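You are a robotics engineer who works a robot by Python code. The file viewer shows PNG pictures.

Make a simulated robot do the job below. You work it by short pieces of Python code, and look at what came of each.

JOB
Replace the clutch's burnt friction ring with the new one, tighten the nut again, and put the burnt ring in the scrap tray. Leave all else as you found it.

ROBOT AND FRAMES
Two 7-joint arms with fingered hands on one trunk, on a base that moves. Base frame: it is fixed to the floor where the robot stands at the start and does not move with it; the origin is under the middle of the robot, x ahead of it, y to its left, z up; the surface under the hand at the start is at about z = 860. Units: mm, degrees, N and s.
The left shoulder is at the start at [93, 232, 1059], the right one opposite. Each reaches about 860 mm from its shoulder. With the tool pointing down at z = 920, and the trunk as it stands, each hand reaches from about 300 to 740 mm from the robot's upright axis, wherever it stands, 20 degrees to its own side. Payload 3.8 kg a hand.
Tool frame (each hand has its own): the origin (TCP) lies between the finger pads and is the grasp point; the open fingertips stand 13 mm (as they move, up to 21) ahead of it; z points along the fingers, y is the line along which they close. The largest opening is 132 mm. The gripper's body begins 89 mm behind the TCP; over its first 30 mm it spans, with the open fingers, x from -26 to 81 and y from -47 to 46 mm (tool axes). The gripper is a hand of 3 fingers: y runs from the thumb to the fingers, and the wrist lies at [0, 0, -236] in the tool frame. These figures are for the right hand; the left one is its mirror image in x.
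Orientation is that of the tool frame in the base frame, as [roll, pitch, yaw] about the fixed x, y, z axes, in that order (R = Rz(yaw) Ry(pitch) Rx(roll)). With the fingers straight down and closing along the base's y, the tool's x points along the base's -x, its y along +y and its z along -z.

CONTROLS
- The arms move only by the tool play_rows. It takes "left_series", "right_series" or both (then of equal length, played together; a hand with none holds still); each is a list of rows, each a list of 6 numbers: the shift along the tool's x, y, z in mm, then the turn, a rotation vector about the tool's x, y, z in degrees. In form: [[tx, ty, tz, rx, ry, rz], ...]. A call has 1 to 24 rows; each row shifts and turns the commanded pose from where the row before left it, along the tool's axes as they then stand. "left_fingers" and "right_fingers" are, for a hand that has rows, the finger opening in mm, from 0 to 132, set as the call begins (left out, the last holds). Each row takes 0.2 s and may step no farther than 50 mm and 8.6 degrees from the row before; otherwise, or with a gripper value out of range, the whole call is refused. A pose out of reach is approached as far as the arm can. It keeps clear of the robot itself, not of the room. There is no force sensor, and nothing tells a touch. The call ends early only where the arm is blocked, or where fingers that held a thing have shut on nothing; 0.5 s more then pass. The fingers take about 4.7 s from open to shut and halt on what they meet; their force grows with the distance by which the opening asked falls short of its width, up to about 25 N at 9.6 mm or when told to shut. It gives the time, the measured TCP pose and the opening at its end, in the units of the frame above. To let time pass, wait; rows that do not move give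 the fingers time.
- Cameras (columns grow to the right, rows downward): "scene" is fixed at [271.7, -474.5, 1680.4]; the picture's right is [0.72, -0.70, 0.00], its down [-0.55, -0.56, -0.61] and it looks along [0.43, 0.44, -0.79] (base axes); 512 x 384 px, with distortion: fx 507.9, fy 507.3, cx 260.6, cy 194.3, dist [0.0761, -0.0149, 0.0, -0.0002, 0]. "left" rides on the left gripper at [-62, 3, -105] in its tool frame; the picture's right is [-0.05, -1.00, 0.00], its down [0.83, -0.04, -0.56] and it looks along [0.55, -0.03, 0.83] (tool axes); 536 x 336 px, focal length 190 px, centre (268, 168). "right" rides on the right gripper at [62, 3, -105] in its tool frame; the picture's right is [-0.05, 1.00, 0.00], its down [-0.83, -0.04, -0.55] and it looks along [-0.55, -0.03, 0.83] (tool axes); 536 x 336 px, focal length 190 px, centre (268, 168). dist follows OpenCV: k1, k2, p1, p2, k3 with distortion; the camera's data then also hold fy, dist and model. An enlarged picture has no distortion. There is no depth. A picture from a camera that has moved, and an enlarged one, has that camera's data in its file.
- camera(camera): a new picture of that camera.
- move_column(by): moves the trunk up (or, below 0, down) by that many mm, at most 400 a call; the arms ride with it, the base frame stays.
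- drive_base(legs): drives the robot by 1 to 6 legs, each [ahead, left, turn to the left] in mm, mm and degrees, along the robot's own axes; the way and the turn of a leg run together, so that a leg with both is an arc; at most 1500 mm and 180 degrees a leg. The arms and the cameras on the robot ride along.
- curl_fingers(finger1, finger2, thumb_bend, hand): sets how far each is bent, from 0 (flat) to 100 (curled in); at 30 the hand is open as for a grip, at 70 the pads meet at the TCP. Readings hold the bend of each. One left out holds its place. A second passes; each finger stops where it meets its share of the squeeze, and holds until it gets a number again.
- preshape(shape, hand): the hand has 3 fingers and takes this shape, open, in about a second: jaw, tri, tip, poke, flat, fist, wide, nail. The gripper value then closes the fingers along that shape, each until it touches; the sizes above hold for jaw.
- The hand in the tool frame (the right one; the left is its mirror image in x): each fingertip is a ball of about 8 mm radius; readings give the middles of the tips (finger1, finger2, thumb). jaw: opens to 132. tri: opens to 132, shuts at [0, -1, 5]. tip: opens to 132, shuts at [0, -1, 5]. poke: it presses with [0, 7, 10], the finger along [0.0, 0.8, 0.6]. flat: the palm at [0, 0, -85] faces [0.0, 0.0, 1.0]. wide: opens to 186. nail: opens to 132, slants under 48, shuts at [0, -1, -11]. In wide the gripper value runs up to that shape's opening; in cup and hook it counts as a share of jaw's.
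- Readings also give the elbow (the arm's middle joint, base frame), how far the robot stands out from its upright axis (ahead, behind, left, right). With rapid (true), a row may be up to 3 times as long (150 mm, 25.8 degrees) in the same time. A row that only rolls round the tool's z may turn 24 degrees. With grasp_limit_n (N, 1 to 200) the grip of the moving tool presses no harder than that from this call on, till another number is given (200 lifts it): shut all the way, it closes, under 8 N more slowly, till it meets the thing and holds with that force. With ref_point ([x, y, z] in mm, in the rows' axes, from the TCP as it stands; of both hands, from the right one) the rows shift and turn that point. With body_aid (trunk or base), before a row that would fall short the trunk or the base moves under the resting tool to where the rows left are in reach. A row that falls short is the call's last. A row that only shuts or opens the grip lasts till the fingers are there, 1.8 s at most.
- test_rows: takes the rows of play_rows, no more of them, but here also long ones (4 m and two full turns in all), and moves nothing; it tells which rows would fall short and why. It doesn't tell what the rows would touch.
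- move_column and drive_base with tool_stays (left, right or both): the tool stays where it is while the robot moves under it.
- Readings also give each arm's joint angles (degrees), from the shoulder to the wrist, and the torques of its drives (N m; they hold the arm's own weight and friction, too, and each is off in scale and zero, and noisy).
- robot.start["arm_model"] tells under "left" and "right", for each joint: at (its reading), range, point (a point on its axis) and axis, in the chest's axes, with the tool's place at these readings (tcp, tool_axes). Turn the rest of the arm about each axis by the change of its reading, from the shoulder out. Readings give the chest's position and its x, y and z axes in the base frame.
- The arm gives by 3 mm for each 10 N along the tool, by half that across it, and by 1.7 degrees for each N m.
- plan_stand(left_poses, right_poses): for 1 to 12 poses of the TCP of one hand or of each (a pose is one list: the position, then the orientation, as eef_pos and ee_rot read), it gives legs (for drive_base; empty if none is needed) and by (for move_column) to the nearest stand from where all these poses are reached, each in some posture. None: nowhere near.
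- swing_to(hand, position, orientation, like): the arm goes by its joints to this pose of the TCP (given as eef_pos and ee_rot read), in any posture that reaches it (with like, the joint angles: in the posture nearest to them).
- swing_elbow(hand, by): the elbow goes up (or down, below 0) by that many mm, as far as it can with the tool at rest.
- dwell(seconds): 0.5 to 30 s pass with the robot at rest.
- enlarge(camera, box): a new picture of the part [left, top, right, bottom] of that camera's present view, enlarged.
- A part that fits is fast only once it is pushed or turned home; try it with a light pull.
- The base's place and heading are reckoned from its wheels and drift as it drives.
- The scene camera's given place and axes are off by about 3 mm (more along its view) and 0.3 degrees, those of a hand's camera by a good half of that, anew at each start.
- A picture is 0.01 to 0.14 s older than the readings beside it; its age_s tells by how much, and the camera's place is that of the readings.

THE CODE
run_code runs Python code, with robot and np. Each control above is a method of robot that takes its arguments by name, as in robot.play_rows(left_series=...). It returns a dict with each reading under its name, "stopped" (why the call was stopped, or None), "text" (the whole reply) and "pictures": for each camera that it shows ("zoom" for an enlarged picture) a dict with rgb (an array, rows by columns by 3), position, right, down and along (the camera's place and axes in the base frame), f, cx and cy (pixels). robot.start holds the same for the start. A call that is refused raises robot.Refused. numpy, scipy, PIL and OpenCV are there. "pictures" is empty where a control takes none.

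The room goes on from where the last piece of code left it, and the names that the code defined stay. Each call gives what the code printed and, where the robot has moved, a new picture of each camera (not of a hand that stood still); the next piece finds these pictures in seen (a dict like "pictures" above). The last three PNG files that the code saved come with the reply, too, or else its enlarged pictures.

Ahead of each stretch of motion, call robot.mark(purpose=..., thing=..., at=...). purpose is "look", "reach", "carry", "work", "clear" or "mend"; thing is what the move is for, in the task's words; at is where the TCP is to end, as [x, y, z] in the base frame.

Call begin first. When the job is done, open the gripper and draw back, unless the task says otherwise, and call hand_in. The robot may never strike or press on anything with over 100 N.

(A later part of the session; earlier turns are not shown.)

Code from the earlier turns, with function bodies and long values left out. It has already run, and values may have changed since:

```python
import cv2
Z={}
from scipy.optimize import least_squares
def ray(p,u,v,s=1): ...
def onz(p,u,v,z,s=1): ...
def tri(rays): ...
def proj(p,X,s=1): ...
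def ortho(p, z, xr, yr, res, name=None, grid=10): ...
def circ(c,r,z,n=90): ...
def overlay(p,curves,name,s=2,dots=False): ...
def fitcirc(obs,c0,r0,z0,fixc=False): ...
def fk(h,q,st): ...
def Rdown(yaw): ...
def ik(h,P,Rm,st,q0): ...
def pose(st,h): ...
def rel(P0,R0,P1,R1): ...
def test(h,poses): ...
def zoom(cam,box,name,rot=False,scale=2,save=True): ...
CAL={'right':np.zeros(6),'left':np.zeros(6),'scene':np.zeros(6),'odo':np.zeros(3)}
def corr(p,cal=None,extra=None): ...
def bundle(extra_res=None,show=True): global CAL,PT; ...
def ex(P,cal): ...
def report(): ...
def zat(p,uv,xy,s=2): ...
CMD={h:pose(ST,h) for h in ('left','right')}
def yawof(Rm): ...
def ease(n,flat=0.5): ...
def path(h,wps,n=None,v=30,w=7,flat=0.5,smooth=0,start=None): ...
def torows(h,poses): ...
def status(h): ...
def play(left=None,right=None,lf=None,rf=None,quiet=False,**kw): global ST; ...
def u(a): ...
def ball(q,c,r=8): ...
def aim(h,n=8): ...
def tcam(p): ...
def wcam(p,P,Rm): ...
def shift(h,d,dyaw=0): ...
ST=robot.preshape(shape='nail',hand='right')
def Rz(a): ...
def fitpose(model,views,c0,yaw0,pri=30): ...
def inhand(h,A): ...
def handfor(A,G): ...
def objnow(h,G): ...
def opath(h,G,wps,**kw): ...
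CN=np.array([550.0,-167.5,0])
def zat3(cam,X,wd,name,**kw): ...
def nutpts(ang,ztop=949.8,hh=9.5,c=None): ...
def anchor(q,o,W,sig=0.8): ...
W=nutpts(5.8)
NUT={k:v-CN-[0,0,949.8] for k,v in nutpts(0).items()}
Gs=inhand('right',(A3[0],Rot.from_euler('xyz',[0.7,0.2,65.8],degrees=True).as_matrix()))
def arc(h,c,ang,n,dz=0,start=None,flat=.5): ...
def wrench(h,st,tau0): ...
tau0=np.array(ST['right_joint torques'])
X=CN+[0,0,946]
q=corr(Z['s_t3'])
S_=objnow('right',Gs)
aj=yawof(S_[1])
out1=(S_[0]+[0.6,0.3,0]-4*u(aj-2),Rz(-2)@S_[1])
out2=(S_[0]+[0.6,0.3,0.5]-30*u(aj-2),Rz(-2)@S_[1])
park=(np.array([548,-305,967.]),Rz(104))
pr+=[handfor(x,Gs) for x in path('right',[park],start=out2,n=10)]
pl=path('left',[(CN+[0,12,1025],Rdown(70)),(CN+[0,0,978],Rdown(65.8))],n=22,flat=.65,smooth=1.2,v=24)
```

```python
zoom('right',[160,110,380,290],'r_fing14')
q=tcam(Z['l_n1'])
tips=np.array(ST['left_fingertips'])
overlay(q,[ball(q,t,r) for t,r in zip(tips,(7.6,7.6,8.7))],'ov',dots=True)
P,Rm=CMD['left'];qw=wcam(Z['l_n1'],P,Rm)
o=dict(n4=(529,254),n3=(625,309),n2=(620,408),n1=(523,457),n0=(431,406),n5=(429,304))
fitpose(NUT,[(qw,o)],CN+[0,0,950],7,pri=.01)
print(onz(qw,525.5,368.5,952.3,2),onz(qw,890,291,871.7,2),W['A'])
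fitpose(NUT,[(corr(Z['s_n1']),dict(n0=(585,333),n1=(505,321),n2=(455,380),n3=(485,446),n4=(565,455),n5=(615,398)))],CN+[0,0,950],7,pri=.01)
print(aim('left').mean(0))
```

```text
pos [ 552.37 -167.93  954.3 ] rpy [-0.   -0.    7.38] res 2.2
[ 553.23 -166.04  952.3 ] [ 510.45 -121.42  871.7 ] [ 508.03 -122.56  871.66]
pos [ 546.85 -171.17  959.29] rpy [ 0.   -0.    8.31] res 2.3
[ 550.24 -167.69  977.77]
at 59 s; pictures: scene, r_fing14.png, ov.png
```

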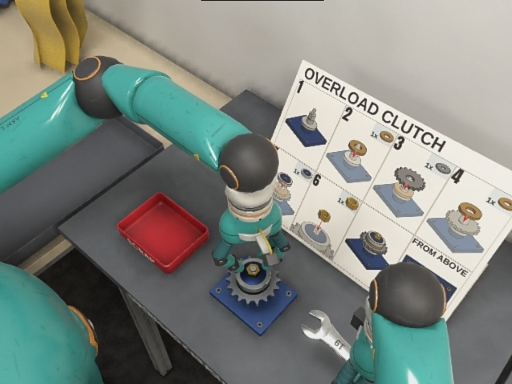

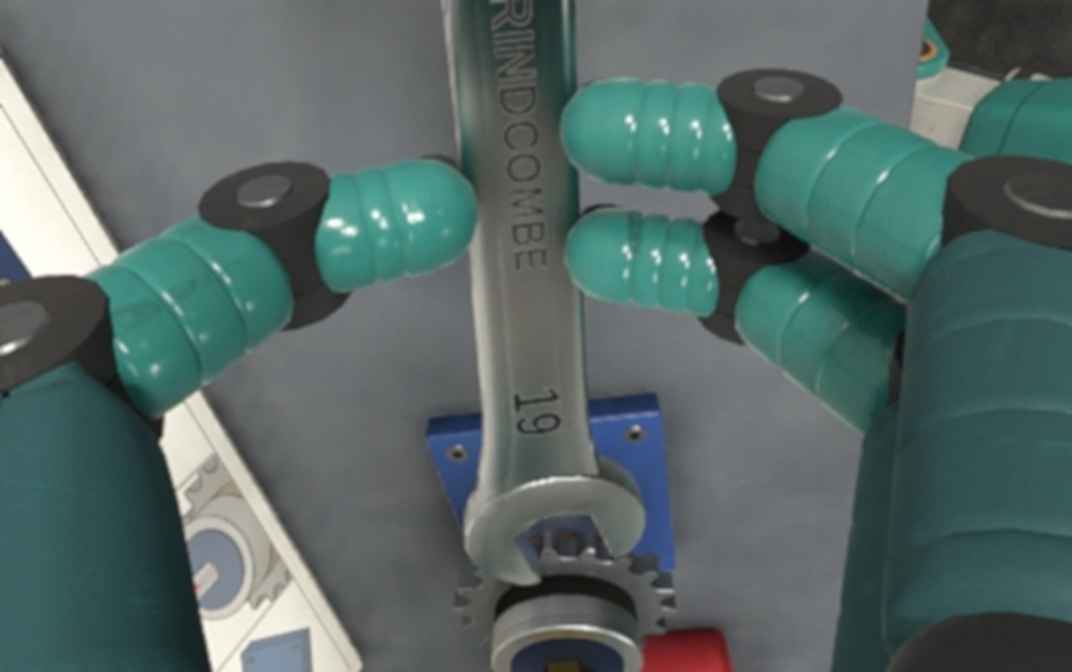

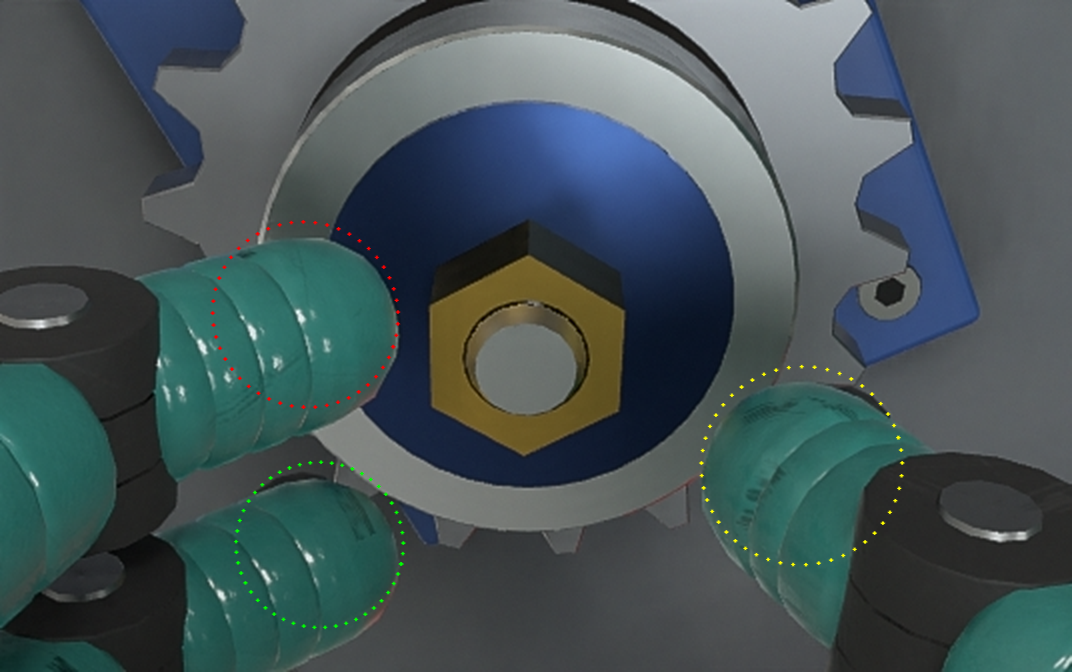

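```python
CAL['left'][:3]+=[0.1,-1.5,1.5]
CL=np.array([552.0,-167.6,0])
play(left=path('left',[(CL+[0,0,966],Rdown(67.6)),(CL+[0,0,953],Rdown(67.6))],n=6,smooth=.2))
zoom('left',[198,105,338,193],'l_n2')
play(left=[CMD['left']]*2,lf=0,grasp_limit_n=10)
zoom('left',[198,105,338,193],'l_n3');zat3('right',CN+[0,0,945],90,'r_n3')
```

```text
left t 60.9 pos [ 551.9 -167.2  952.2] yaw 67.7 | err [-0.1  0.4 -0.8] [ 0.24 -0.21  0.1 ] | w 27.8 stop None
   tips [[-11.4, 21.0, 5.1], [11.5, 20.6, 5.3], [0.3, -22.0, 4.4]] bend [62.0, 62.0, 61.0] 
   q [136.0, 23.6, -72.2, 83.4, -74.1, 95.8, -111.4] tau [17.43, 7.43, 4.51, -1.5, 0.13, -0.19, 0.18]
left t 62.5 pos [ 551.6 -167.2  952.6] yaw 67.7 | err [-0.4  0.4 -0.4] [ 0.24 -0.21  0.1 ] | w 14.9 stop None
   tips [[-12.3, 14.1, 4.8], [11.8, 13.9, 5.5], [0.3, -16.9, 3.9]] bend [67.0, 66.0, 65.0] 
   q [136.0, 23.6, -72.2, 83.5, -74.1, 95.9, -111.4] tau [17.65, 7.92, 3.79, -1.55, -0.01, -0.14, 0.23]
at 63 s; pictures: scene, left, l_n2.png, l_n3.png, r_n3.png
```

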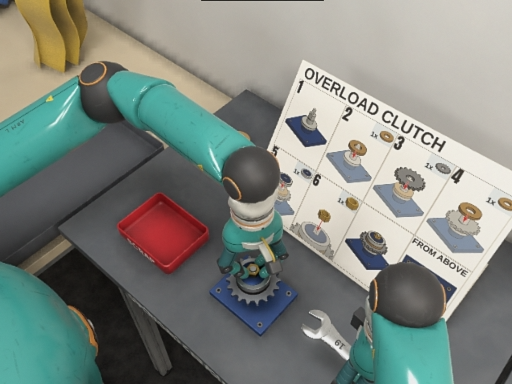

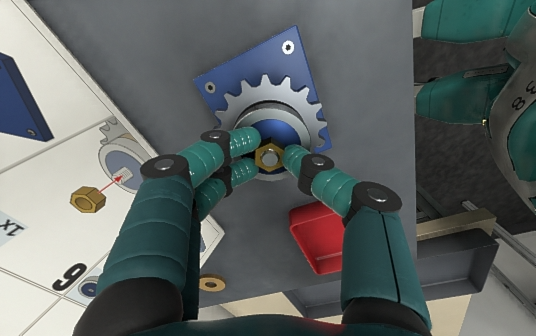

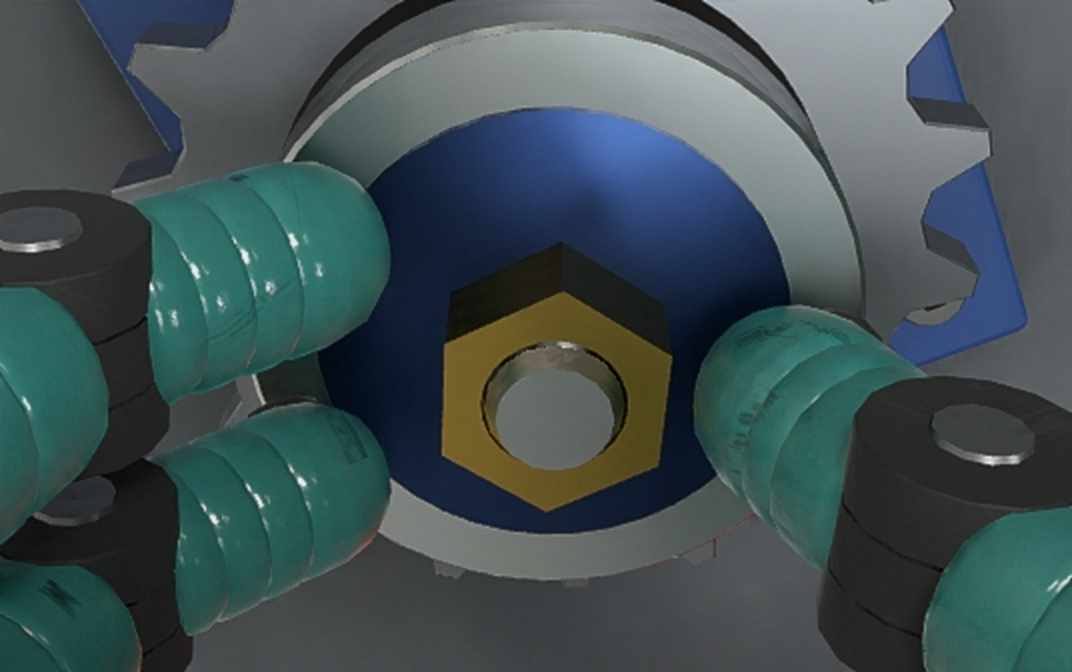

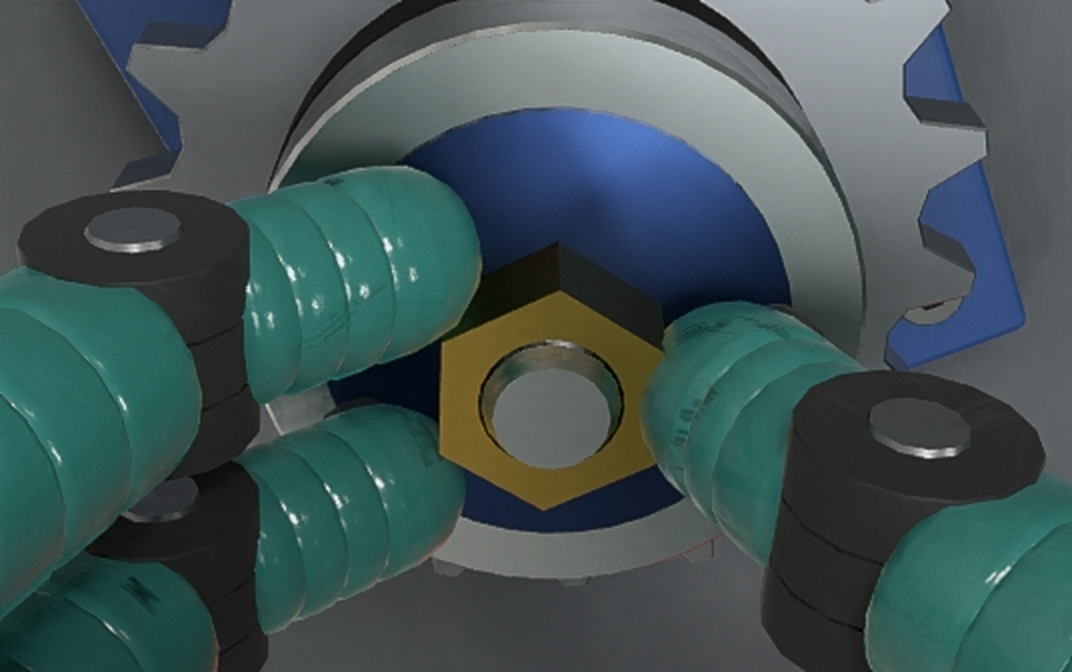

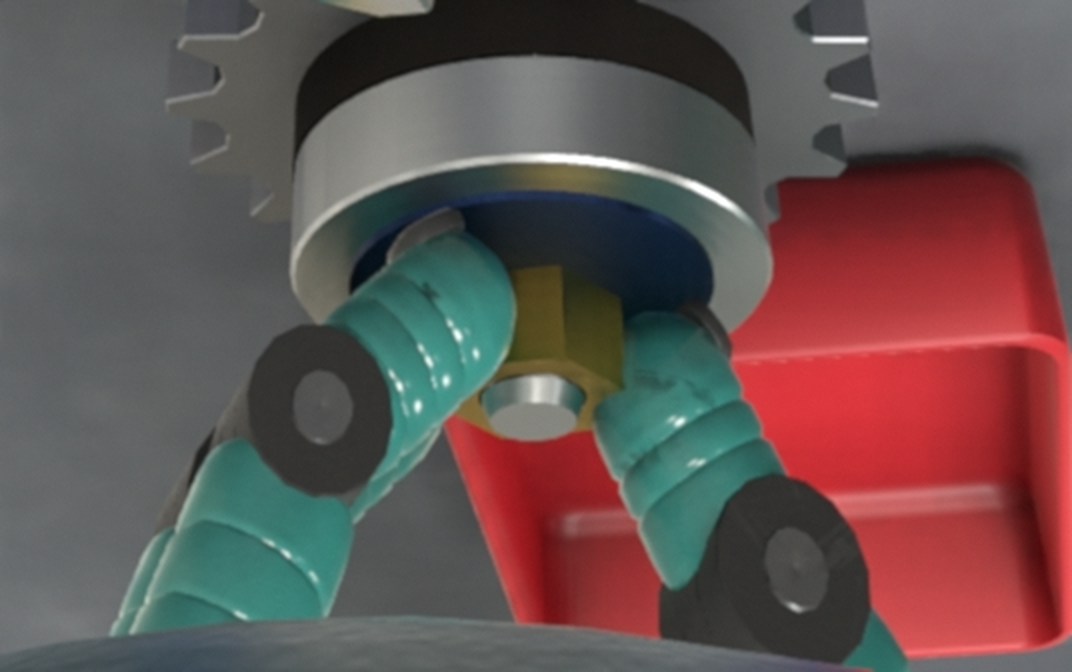

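```python
robot.mark(purpose='work',thing='nut',at=[552,-167.6,965])
try:
    play(left=arc('left',CMD['left'][0],90,6,dz=0.45))
except robot.Refused as e:
    print('refused',e); play(left=arc('left',CMD['left'][0],90,6))
zoom('left',[198,105,338,193],'l_n4');zoom('right',[160,110,380,290],'r_fing15')
print(ST['right_fingertips'],ST['right_width'])
```

```text
left t 64.1 pos [ 553.1 -168.5  954.9] yaw 157.7 | err [ 1.1  -0.9   1.45] [-0.1 -0.5  0.1] | w 12.8 stop None
   tips [[-11.5, 7.3, 3.6], [12.8, 15.8, 5.7], [0.2, -15.8, 4.4]] bend [71.0, 65.0, 65.0] 
   q [141.8, 25.0, -80.3, 83.4, -67.8, 89.4, -23.7] tau [15.35, 6.9, 3.08, -0.43, 1.41, 0.36, 0.28]
[[12.5, 13.1, -9.6], [-12.1, 12.9, -10.2], [-0.2, -16.8, -11.4]] 8.7
at 64 s; pictures: scene, left, l_n4.png, r_fing15.png
```

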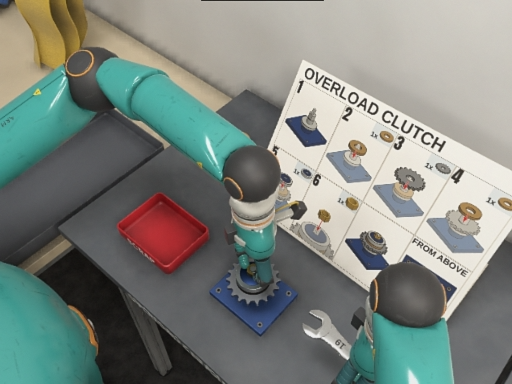

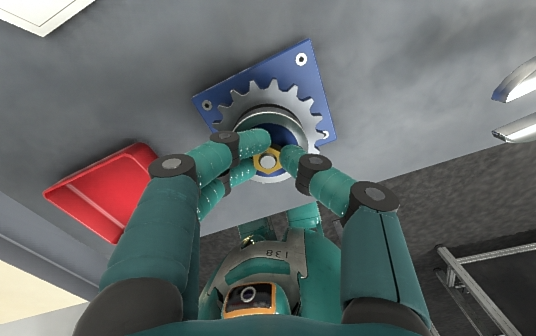

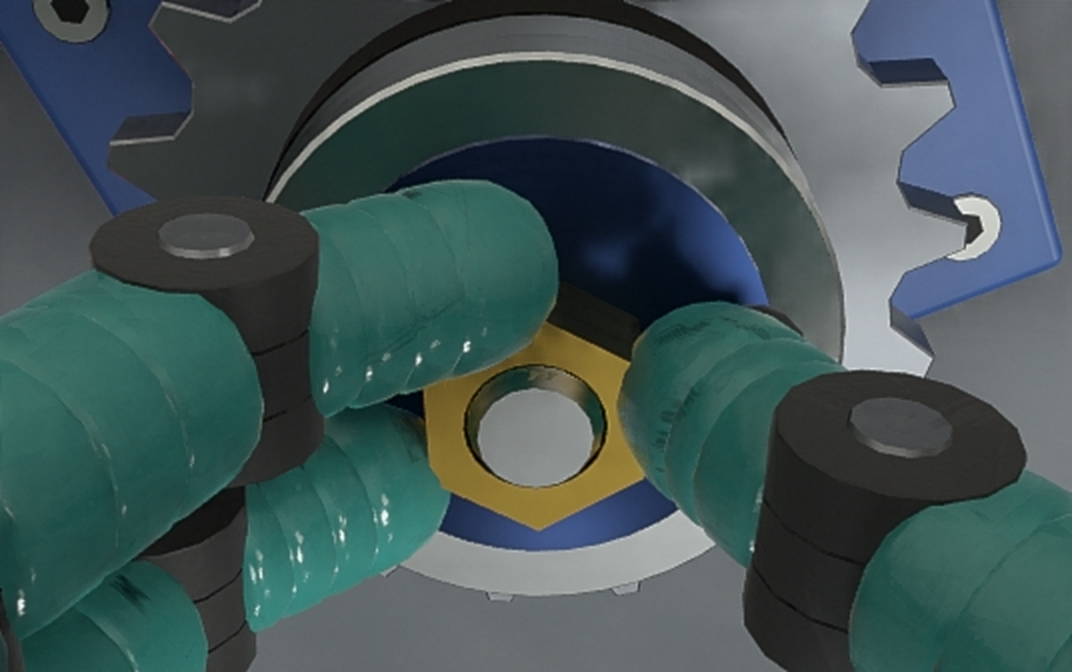

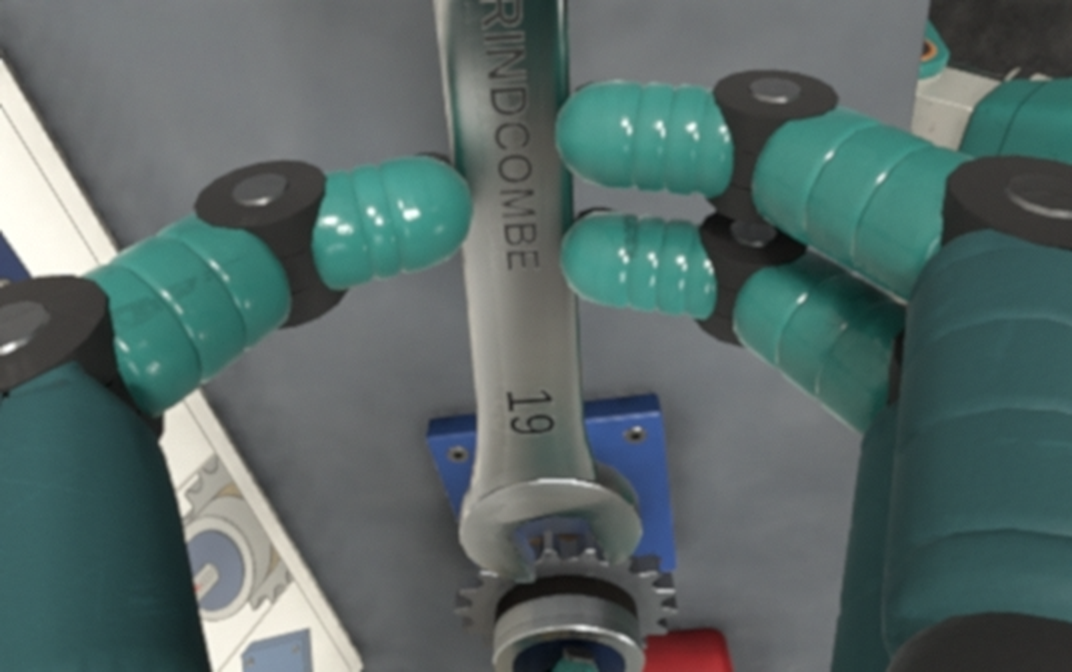

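```python
def yellow(rgb):
    hsv=cv2.cvtColor(np.ascontiguousarray(rgb),cv2.COLOR_RGB2HSV);return hsv
def edgefit(q,curves_fn,x0,sig,span=6,it=4,step=0.25):
    "fit model curves to picture edges; curves_fn(x)-> list of (N,3) arrays"
    img=cv2.GaussianBlur(q['rgb'].astype(np.float32),(0,0),0.8)
    hsv=cv2.cvtColor(np.ascontiguousarray(q['rgb']),cv2.COLOR_RGB2HSV)
    teal=cv2.dilate((((hsv[...,0]>72)&(hsv[...,0]<98)&(hsv[...,1]>110))).astype(np.uint8),np.ones((5,5),np.uint8))
    x=np.array(x0,float)
    for k in range(it):
        sp=max(2,span*(0.6**k));T=[];N=[];Wt=[]
        for c in curves_fn(x):
            uv=proj(q,c);t=np.gradient(uv,axis=0);n=np.stack([t[:,1],-t[:,0]],1);n/=np.linalg.norm(n,axis=1)[:,None]
            s=np.arange(-sp-1,sp+1.01,step);g=(uv[:,None]+s[None,:,None]*n[:,None]).astype(np.float32)
            pr=cv2.remap(img,g[...,0],g[...,1],cv2.INTER_CUBIC,borderMode=cv2.BORDER_REPLICATE);d=np.linalg.norm(pr[:,4:]-pr[:,:-4],axis=2);j=d.argmax(1)
            tt=uv+s[2:-2][j][:,None]*n;ii=np.clip(np.round(tt).astype(int),0,[img.shape[1]-1,img.shape[0]-1])
            ok=(d.max(1)>6)&(teal[ii[:,1],ii[:,0]]==0)&(np.abs(ii-tt).max(1)<1)
            T.append(tt);N.append(n);Wt.append(ok)
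        T=np.vstack(T);N=np.vstack(N);Wt=np.concatenate(Wt)
        r=least_squares(lambda y:np.r_[((proj(q,np.vstack(curves_fn(y)))-T)*N).sum(1)[Wt],(y-x0)/np.array(sig)*.5],x,loss='cauchy',f_scale=max(.5,sp/4));x=r.x
    res=r.fun[:-len(x)]
    return x,int((np.abs(res)<.8).sum()),len(Wt)
def hexc(c,z,ang,r=11.05,n=8):
    t=np.linspace(.15,.85,n)[:,None];c=np.array([c[0],c[1],z])
    return [c+r*(u(ang+60*i)*(1-t)+u(ang+60*i+60)*t) for i in range(6)]
def axis_in_tool(p,zt,g=(0,0),show=None):
    q=tcam(p);fn=lambda x:[circ(x[:2],21.8,x[2])]
    best=max((edgefit(q,fn,[g[0]+dx,g[1]+dy,zt-936.8],[5,5,.02],span=10) for dx,dy in [(0,0),(1.5,0),(-1.5,0),(0,1.5),(0,-1.5)]),key=lambda r:r[1])
    if show: overlay(q,fn(best[0])+[circ(best[0][:2],4.8,zt-952.3),circ(best[0][:2],29,zt-936.2)],show,dots=True)
    return best
def axis_world(name,pose_=None,show=None):
    P,Rm=pose_ or CMD['left'];x,n,m=axis_in_tool(Z[name],P[2],show=show);w=P+Rm@x
    print(name,'yaw',round(yawof(Rm),1),'tool',x,'world',w,n,m);return w
axis_world('l_n1',(CN+[0,0,978],Rdown(65.8)))
axis_world('l_n2',(CL+[0,0,953],Rdown(67.6)),show='ov')
axis_world('l_n4')
play(left=[CMD['left']],lf=28)
zoom('left',[198,105,338,193],'l_n5');axis_world('l_n5',show='ov2')
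```

```text
l_n1 yaw 65.8 tool [ 0.14  2.35 37.6 ] world [ 552.2  -168.33  940.4 ] 77 90
l_n2 yaw 67.6 tool [-0.15 -0.93 13.47] world [ 551.08 -167.38  939.53] 51 90
l_n4 yaw 157.6 tool [ 3.1   0.05 14.93] world [ 549.15 -166.37  938.52] 45 90
left t 65.5 pos [ 553.2 -167.2  953.9] yaw 157.6 | err [1.2  0.4  0.45] [-0.15 -0.37  0.  ] | w 29.1 stop None
   tips [[-11.9, 23.3, 5.4], [11.6, 21.9, 5.1], [0.4, -23.5, 3.8]] bend [61.0, 62.0, 61.0] 
   q [141.6, 25.2, -80.2, 83.9, -67.7, 89.3, -23.5] tau [17.43, 8.34, 4.09, -2.09, 0.06, -0.17, 0.16]
l_n5 yaw 157.6 tool [ 0.88  0.46 13.93] world [ 551.36 -166.84  939.52] 50 90
at 66 s; pictures: scene, left, ov.png, l_n5.png, ov2.png
```

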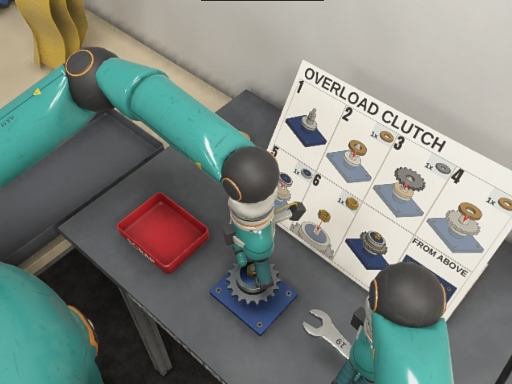

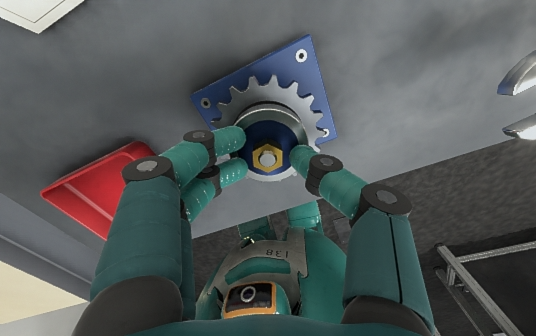

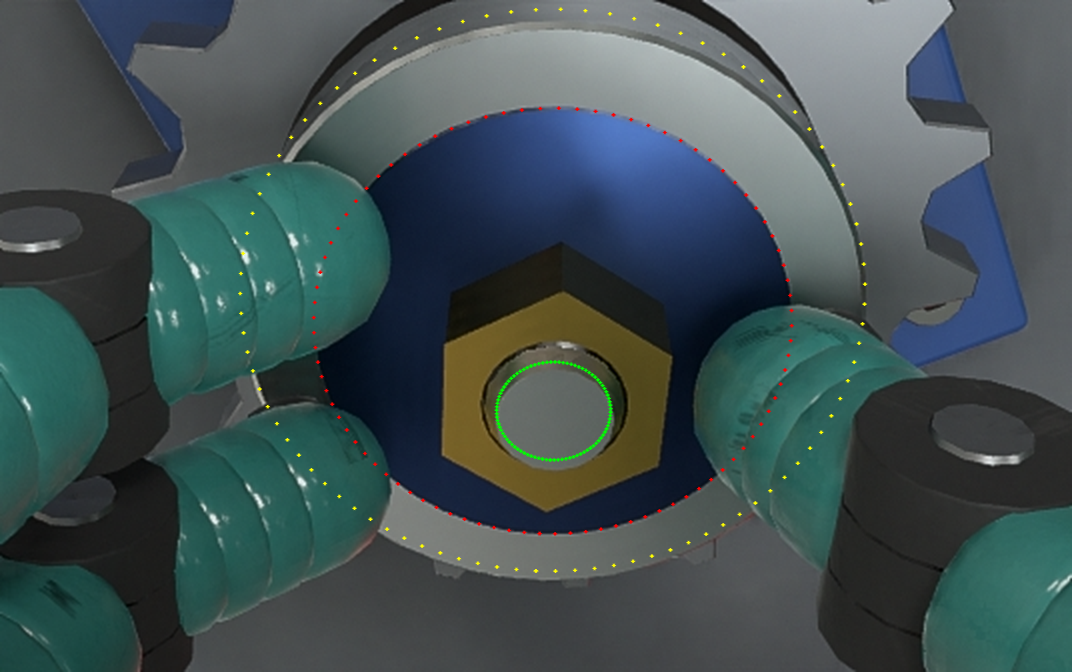

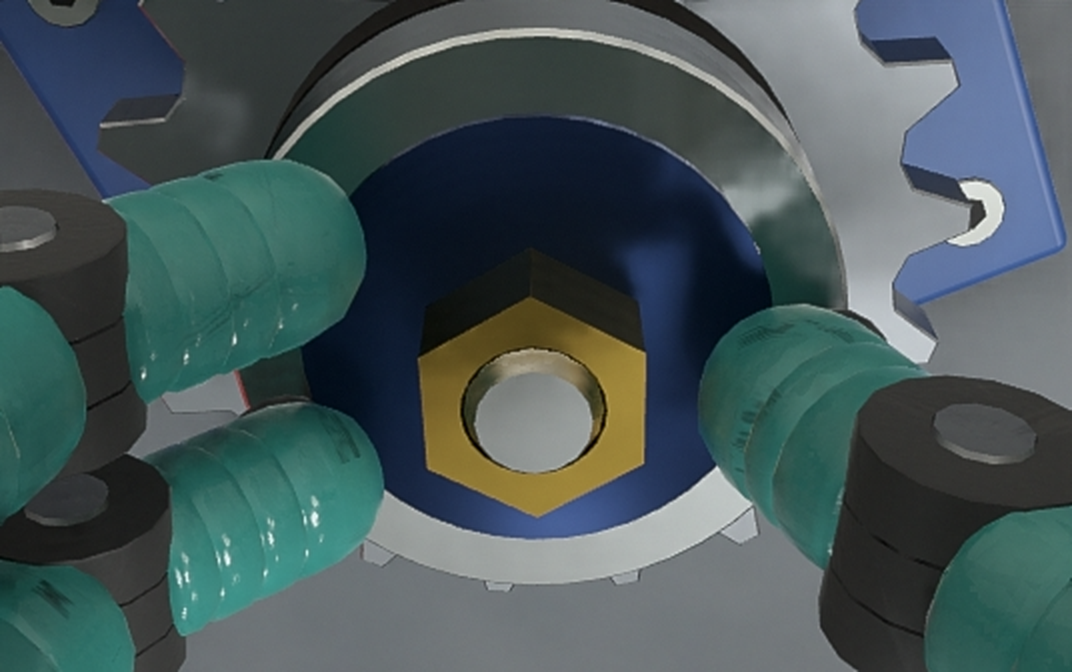

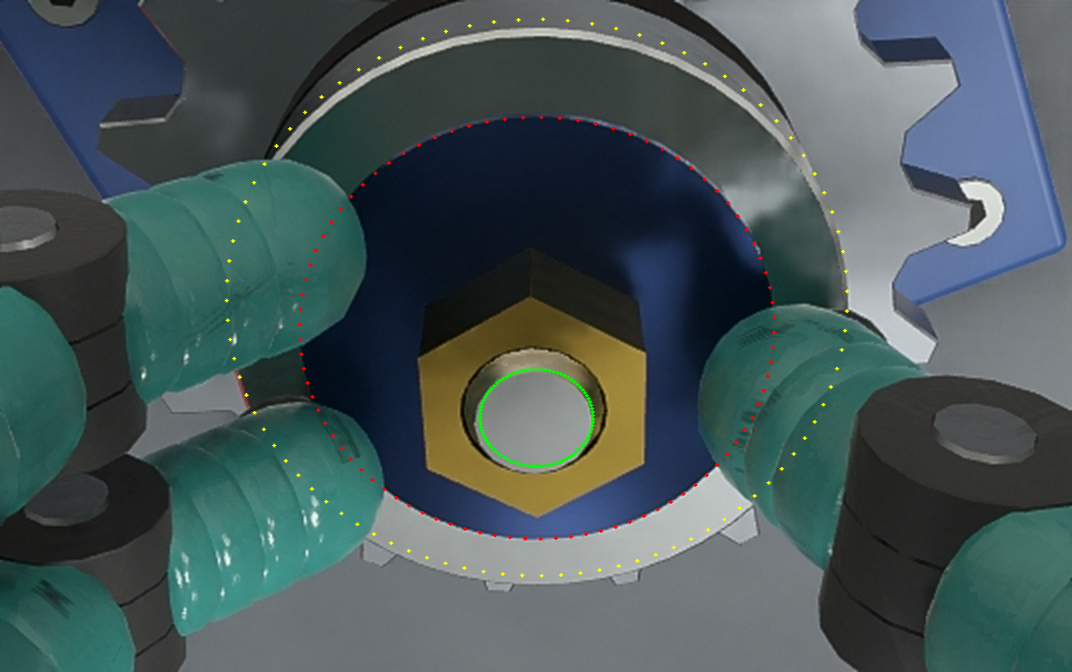

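```python
RSP=22.2
def nutfit(name,zn,show=None,pose_=None,quiet=False):
    P,Rm=pose_ or CMD['left'];q=tcam(Z[name]);zs=P[2]-936.8
    f1=lambda x:[circ(x[:2],RSP,zs)]
    c=max((edgefit(q,f1,[dx,dy],[5,5],span=10) for dx,dy in [(0,0),(1.5,0),(-1.5,0),(0,1.5),(0,-1.5)]),key=lambda r:r[1])
    f2=lambda x:hexc(c[0]+[0,x[2]],x[0],x[1])+[circ(c[0]+[0,x[2]],6.1,x[0],20)]
    b=max((edgefit(q,f2,[P[2]-zn+dz,a,0],[3,30,.3],span=5) for a in range(0,60,6) for dz in (0,-1,1)),key=lambda r:r[1])
    w=P+Rm@np.r_[c[0],zs];ang=(b[0][1]+30)%60-30;zn=P[2]-b[0][0];wa=(yawof(Rm)-ang)%60
    if not quiet: print(name,'yaw %.1f'%yawof(Rm),'axis tool',c[0],'world',w[:2],'| nut top %.2f lead %.1f corner %.1f'%(zn,-ang,wa),c[1],b[1:])
    if show: overlay(q,f1(c[0])+[np.vstack(f2(b[0]))],show,dots=True)
    return w,zn,wa
nutfit('l_n1',950.2,pose_=(CN+[0,0,978],Rdown(65.8)))
nutfit('l_n2',950.2,pose_=(CL+[0,0,953],Rdown(67.6)))
w,zn,wa=nutfit('l_n5',950.6,show='ov')
YL=157.6
def roll_to(yaw,P,n=None,flat=.7):
    global YL
    P0=CMD['left'][0];d=yaw-YL;n=n or max(3,int(np.ceil(abs(d)/23/((1+flat)/2))))
    out=[(P0+(np.array(P)-P0)*s,Rdown(YL+d*s)) for s in ease(n,flat)];YL=yaw;return out
CL=np.array([551.1,-166.9,0])
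y0=wa if wa>22 else wa+60
play(left=roll_to(y0,CL+[0,0,953]))
zoom('left',[198,105,338,193],'l_n6');w,zn,wa=nutfit('l_n6',zn)
```

```text
l_n1 yaw 65.8 axis tool [1.73 2.22] world [ 552.73 -166.83] | nut top 949.27 lead 1.6 corner 7.4 56 (49, 68)
l_n2 yaw 67.6 axis tool [ 1.32 -1.11] world [ 551.48 -165.96] | nut top 949.09 lead -0.2 corner 7.4 45 (52, 68)
l_n5 yaw 157.6 axis tool [2.29 0.31] world [ 550.   -166.44] | nut top 949.09 lead 4.9 corner 42.5 44 (32, 68)
left t 67.2 pos [ 552.9 -166.3  952.5] yaw 42.2 | err [ 1.8  0.6 -0.5] [-0.  -0.  -0.3] | w 29.0 stop None
   tips [[-12.0, 22.4, 3.9], [11.7, 21.1, 4.8], [0.4, -23.5, 3.8]] bend [62.0, 62.0, 61.0] 
   q [134.1, 23.2, -69.8, 83.9, -76.0, 97.6, -136.2] tau [16.53, 6.98, 3.97, -1.16, 0.35, -0.18, 0.18]
l_n6 yaw 42.5 axis tool [ 0.63 -0.08] world [ 551.51 -166.42] | nut top 950.26 lead -0.1 corner 42.4 24 (54, 68)
at 67 s; pictures: scene, left, ov.png, l_n6.png
```

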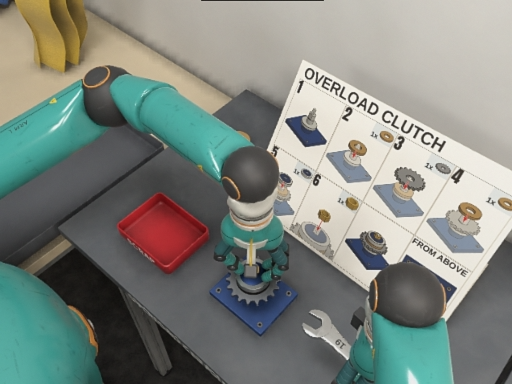

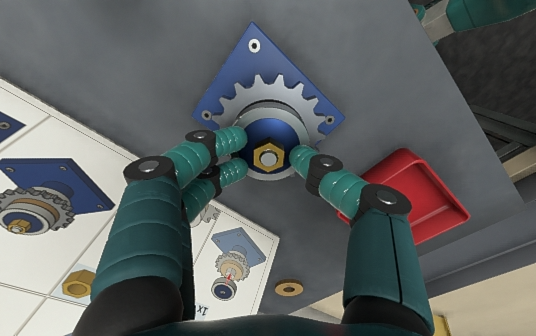

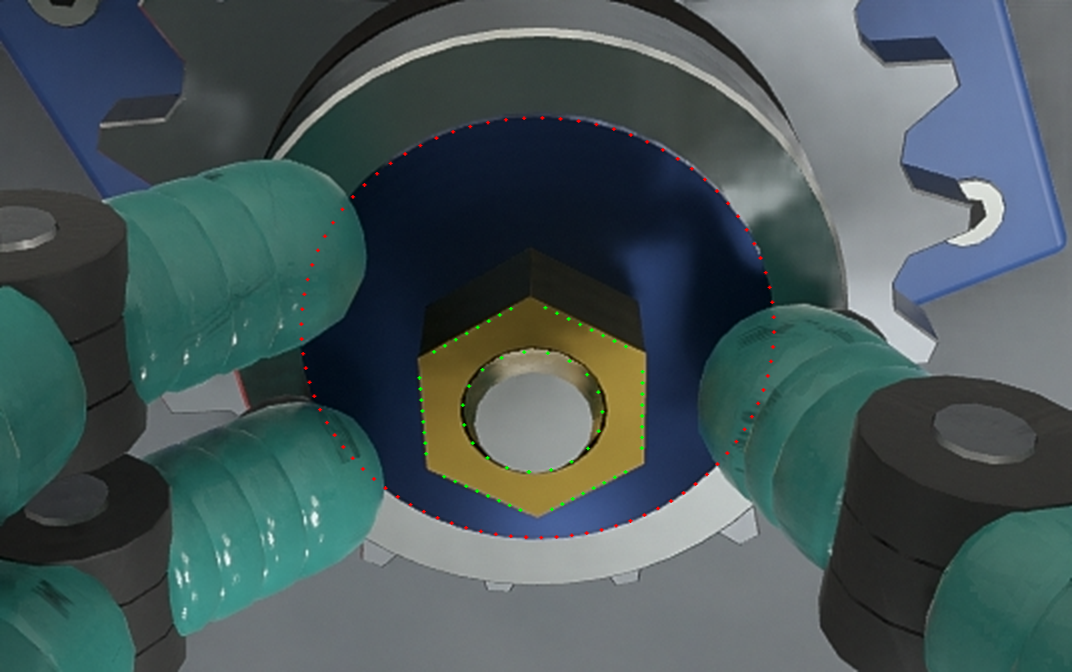

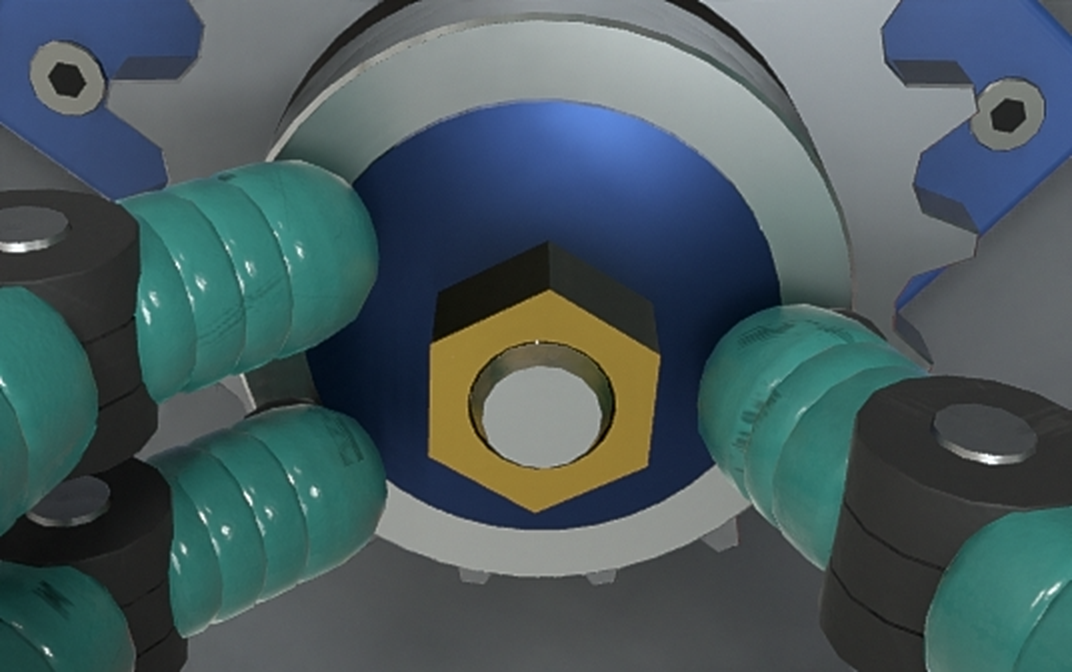

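```python
def nutfit(name,zn,show=None,pose_=None,quiet=False):
    P,Rm=pose_ or CMD['left'];q=tcam(Z[name]);zt=P[2]-ZT
    f2=lambda x:hexc(x[:2],P[2]-zn,x[2],r=11.1)+[circ(x[:2],6.1,P[2]-zn,20)]
    b=max((edgefit(q,f2,[dx,dy,a],[3,3,30],span=6) for a in range(0,60,10) for dx,dy in [(0,0),(1,0),(-1,0),(0,1),(0,-1)]),key=lambda r:r[1])
    f1=lambda x:[circ(x[:2],4.85,zt,40)]
    c=max((edgefit(q,f1,b[0][:2]+[dx,0],[3,.2],span=3) for dx in (0,.5,-.5,1,-1)),key=lambda r:r[1])
    w=P+Rm@np.r_[c[0],zt];ang=(b[0][2]+30)%60-30;wa=(yawof(Rm)-ang)%60
    zn2=zn+(b[0][0]-c[0][0])*(105+zt)/62
    if not quiet: print(name,'yaw %.1f'%yawof(Rm),'stud tool',c[0],'nut',b[0][:2],'world',w[:2],'| nut top %.2f lead %.1f corner %.1f'%(zn2,-ang,wa),c[1],b[1:])
    if show: overlay(q,f1(c[0])+[np.vstack(f2(b[0]))],show,dots=True)
    return w,zn2,wa
ZT=953.0
nutfit('l_n2',950.9,pose_=(np.array([552,-167.6,953]),Rdown(67.6)))
nutfit('l_n5',951.3,pose_=(np.array([552,-167.6,953.45]),Rdown(157.6)))
nutfit('l_n6',951.3)
TURN=60+2+95
play(left=[shift('left',[0,0,1.0])],lf=12)
play(left=roll_to(YL+300,CL+[0,0,955.45]))
zoom('left',[198,105,338,193],'l_n7');TURN+=300
play(left=[CMD['left']],lf=27)
zoom('left',[198,105,338,193],'l_n8');w,zn,wa=nutfit('l_n8',952.8,show='ov')
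```

```text
l_n2 yaw 67.6 stud tool [ 0.35 -1.06] nut [ 0.18 -1.03] world [ 551.15 -166.87] | nut top 950.61 lead -0.2 corner 7.4 33 (53, 68)
l_n5 yaw 157.6 stud tool [0.94 0.74] nut [0.84 0.72] world [ 551.41 -166.55] | nut top 951.13 lead 4.0 corner 41.6 30 (59, 68)
l_n6 yaw 42.5 stud tool [ 0.1  -0.06] nut [-0.02  0.06] world [ 551.13 -166.79] | nut top 951.10 lead -0.0 corner 42.5 27 (54, 68)
left t 67.8 pos [ 551.5 -167.5  954.3] yaw 42.4 | err [ 0.4 -0.6  0.3] [ 0.   0.  -0.1] | w 18.9 stop None
   tips [[-12.1, 15.2, 5.1], [11.7, 17.2, 5.5], [0.1, -18.5, 4.2]] bend [65.0, 65.0, 64.0] 
   q [134.2, 23.2, -69.8, 83.7, -75.9, 97.7, -136.1] tau [18.67, 6.89, 4.18, -1.65, 0.12, -0.21, 0.23]
left t 71.5 pos [ 550.  -165.7  955.8] yaw 342.9 | err [-1.1   1.2   0.35] [ 0.19 -0.06  0.4 ] | w 12.0 stop None
   tips [[-12.3, 11.0, 4.3], [12.6, 16.4, 5.9], [0.2, -15.9, 5.0]] bend [68.0, 65.0, 67.0] 
   q [157.9, 24.8, -102.6, 83.8, -47.7, 74.4, 151.8] tau [16.4, 8.22, 2.79, -4.28, -0.38, -0.93, 0.25]
left t 72.7 pos [ 552.3 -166.   955.5] yaw 342.5 | err [1.2  0.9  0.05] [ 0.23 -0.28  0.  ] | w 27.6 stop None
   tips [[-12.7, 21.6, 5.2], [11.6, 22.0, 6.2], [-0.1, -23.3, 4.2]] bend [62.0, 62.0, 61.0] 
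   q [157.8, 24.7, -102.6, 83.6, -47.9, 74.3, 151.5] tau [15.89, 9.49, 2.95, -2.97, 0.15, -0.13, 0.17]
l_n8 yaw 342.5 stud tool [-0.54  0.03] nut [-0.7   0.11] world [ 550.58 -166.77] | nut top 952.52 lead -6.1 corner 36.4 27 (66, 68)
at 73 s; pictures: scene, left, l_n7.png, l_n8.png, ov.png
```

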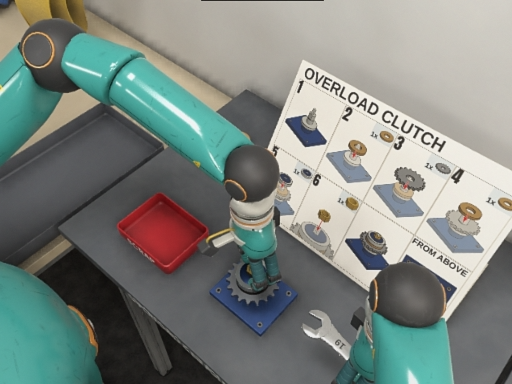

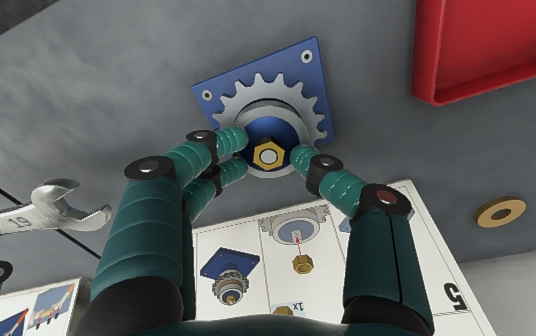

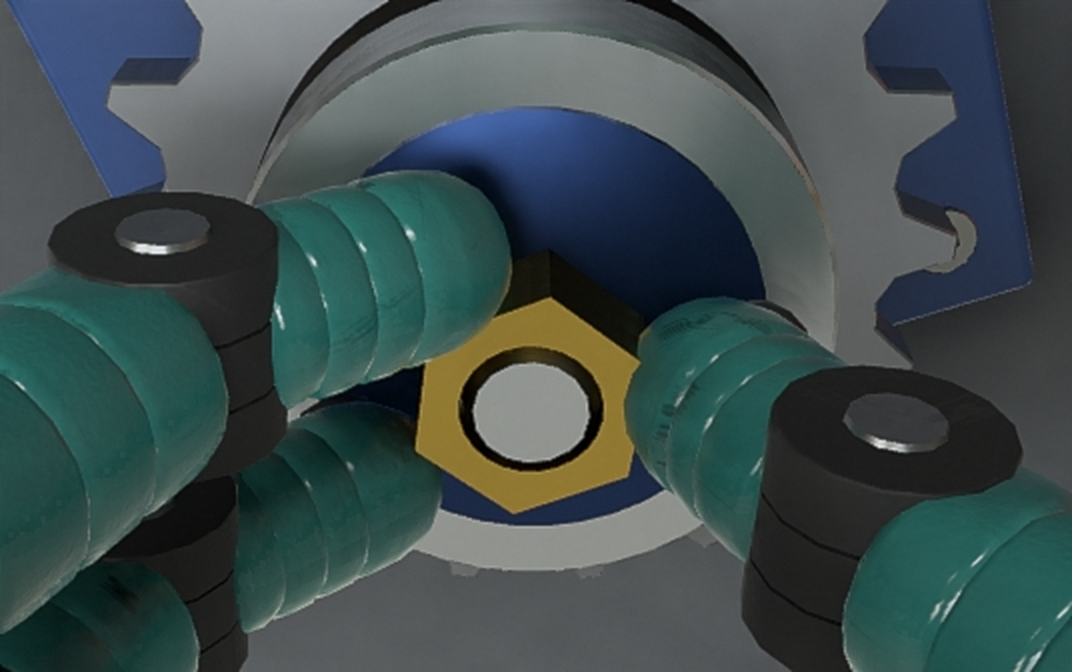

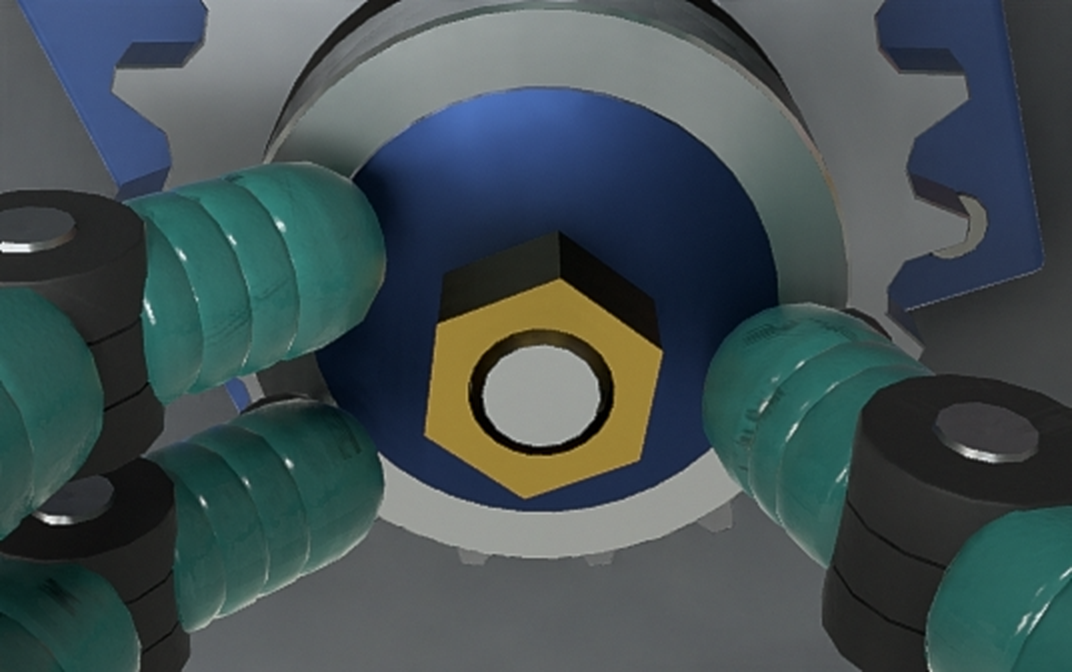

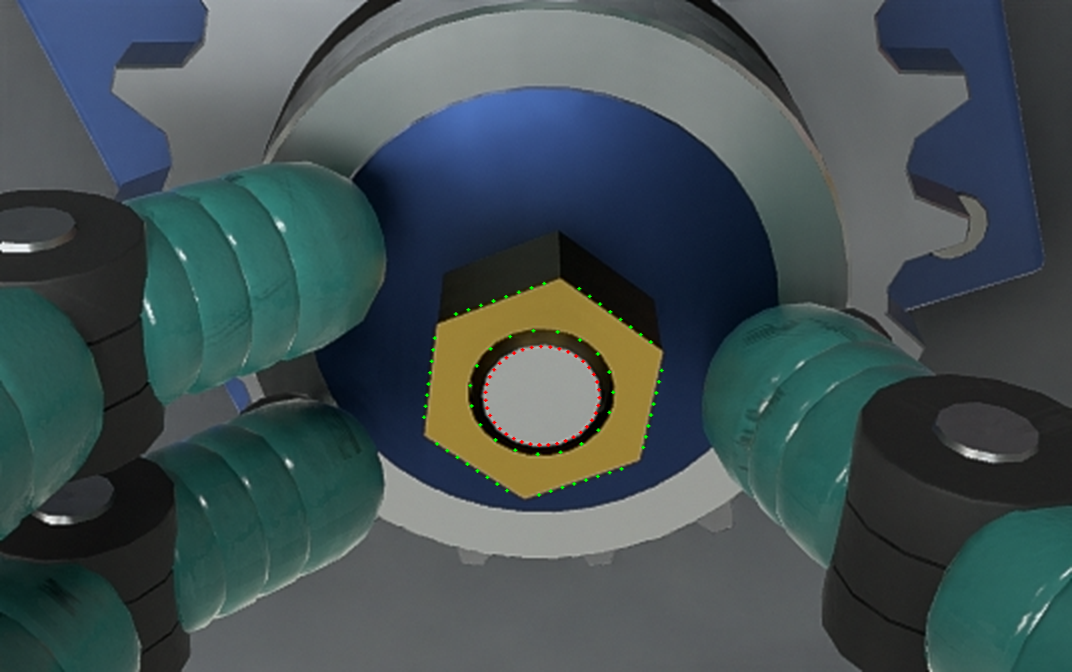

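```python
CL=np.array([551.0,-166.75,0]);TURN-=6
PITCH=1.75
for k in range(5):
    y0=(wa-15)%60+15
    play(left=([CMD['left']] if k else [])+roll_to(y0,CL+[0,0,zn+2.8]),lf=27,quiet=True)
    zoom('left',[198,105,338,193],'l_u',save=False);zp=zn;w,zn,wa=nutfit('l_u',zn)
    if abs(zn-zp)>0.8 or ST['stopped']: print('check');break
    zn=(zn+zp)/2;d=min(345-y0,315)
    ok=play(left=[CMD['left']]+roll_to(YL+d,CMD['left'][0]+[0,0,PITCH*d/360]),lf=13,quiet=True)
    zoom('left',[198,105,338,193],'l_v');zp=zn+PITCH*d/360;w,zn,wa=nutfit('l_v',zp);TURN+=d
    print('   ',ST['left_fingertips'],ST['left_joint angles'],ST['left_joint torques'][4:],'R',ST['right_width'])
    if abs(zn-zp)>0.8 or not ok: print('check');break
    zn=(zn+zp)/2
print(TURN,zn)
zat3('right',CN+[0,0,948],90,'r_n9');zoom('right',[160,110,380,290],'r_fing16')
```

```text
l_u yaw 36.4 stud tool [0.89 0.  ] nut [ 0.91 -0.13] world [ 551.71 -166.23] | nut top 952.55 lead 1.1 corner 37.5 23 (60, 68)
l_v yaw 345.0 stud tool [0.8  0.66] nut [0.76 0.62] world [ 551.6 -167.6] | nut top 953.97 lead -5.4 corner 39.6 23 (48, 68)
    [[-11.7, 13.5, 4.1], [11.9, 13.9, 5.4], [-0.2, -16.3, 3.8]] [157.1, 25.1, -101.5, 84.0, -49.0, 74.8, 154.9] [0.43, -0.35, 0.15] R 8.5
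l_u yaw 39.6 stud tool [0.81 0.11] nut [0.77 0.02] world [ 551.69 -166.32] | nut top 953.94 lead -1.2 corner 38.4 21 (60, 68)
l_v yaw 345.0 stud tool [0.24 0.85] nut [0.16 0.69] world [ 551.02 -167.63] | nut top 955.32 lead -12.2 corner 32.8 24 (49, 68)
    [[-12.3, 13.8, 5.2], [11.4, 12.9, 4.6], [-0.1, -15.8, 4.5]] [156.6, 25.1, -100.7, 83.3, -49.2, 75.9, 155.1] [0.89, -0.49, 0.27] R 8.5
l_u yaw 32.8 stud tool [0.15 0.46] nut [0.19 0.32] world [ 551.38 -167.05] | nut top 955.45 lead 0.1 corner 33.0 26 (62, 68)
l_v yaw 345.0 stud tool [0.69 1.33] nut [0.57 1.6 ] world [ 551.32 -168.21] | nut top 956.72 lead -0.4 corner 44.6 24 (38, 68)
    [[-12.0, 14.2, 3.9], [12.1, 13.3, 4.1], [0.5, -14.9, 3.6]] [156.8, 25.3, -100.5, 83.8, -49.7, 75.8, 155.4] [0.86, -0.62, 0.18] R 8.5
l_u yaw 44.6 stud tool [ 0.89 -0.16] nut [-0.03 -0.23] world [ 551.52 -166.01] | nut top 955.18 lead 2.9 corner 47.5 25 (46, 68)
check
1377.1375799248472 955.1769766665506
at 103 s; pictures: scene, left, l_v.png, r_n9.png, r_fing16.png
```

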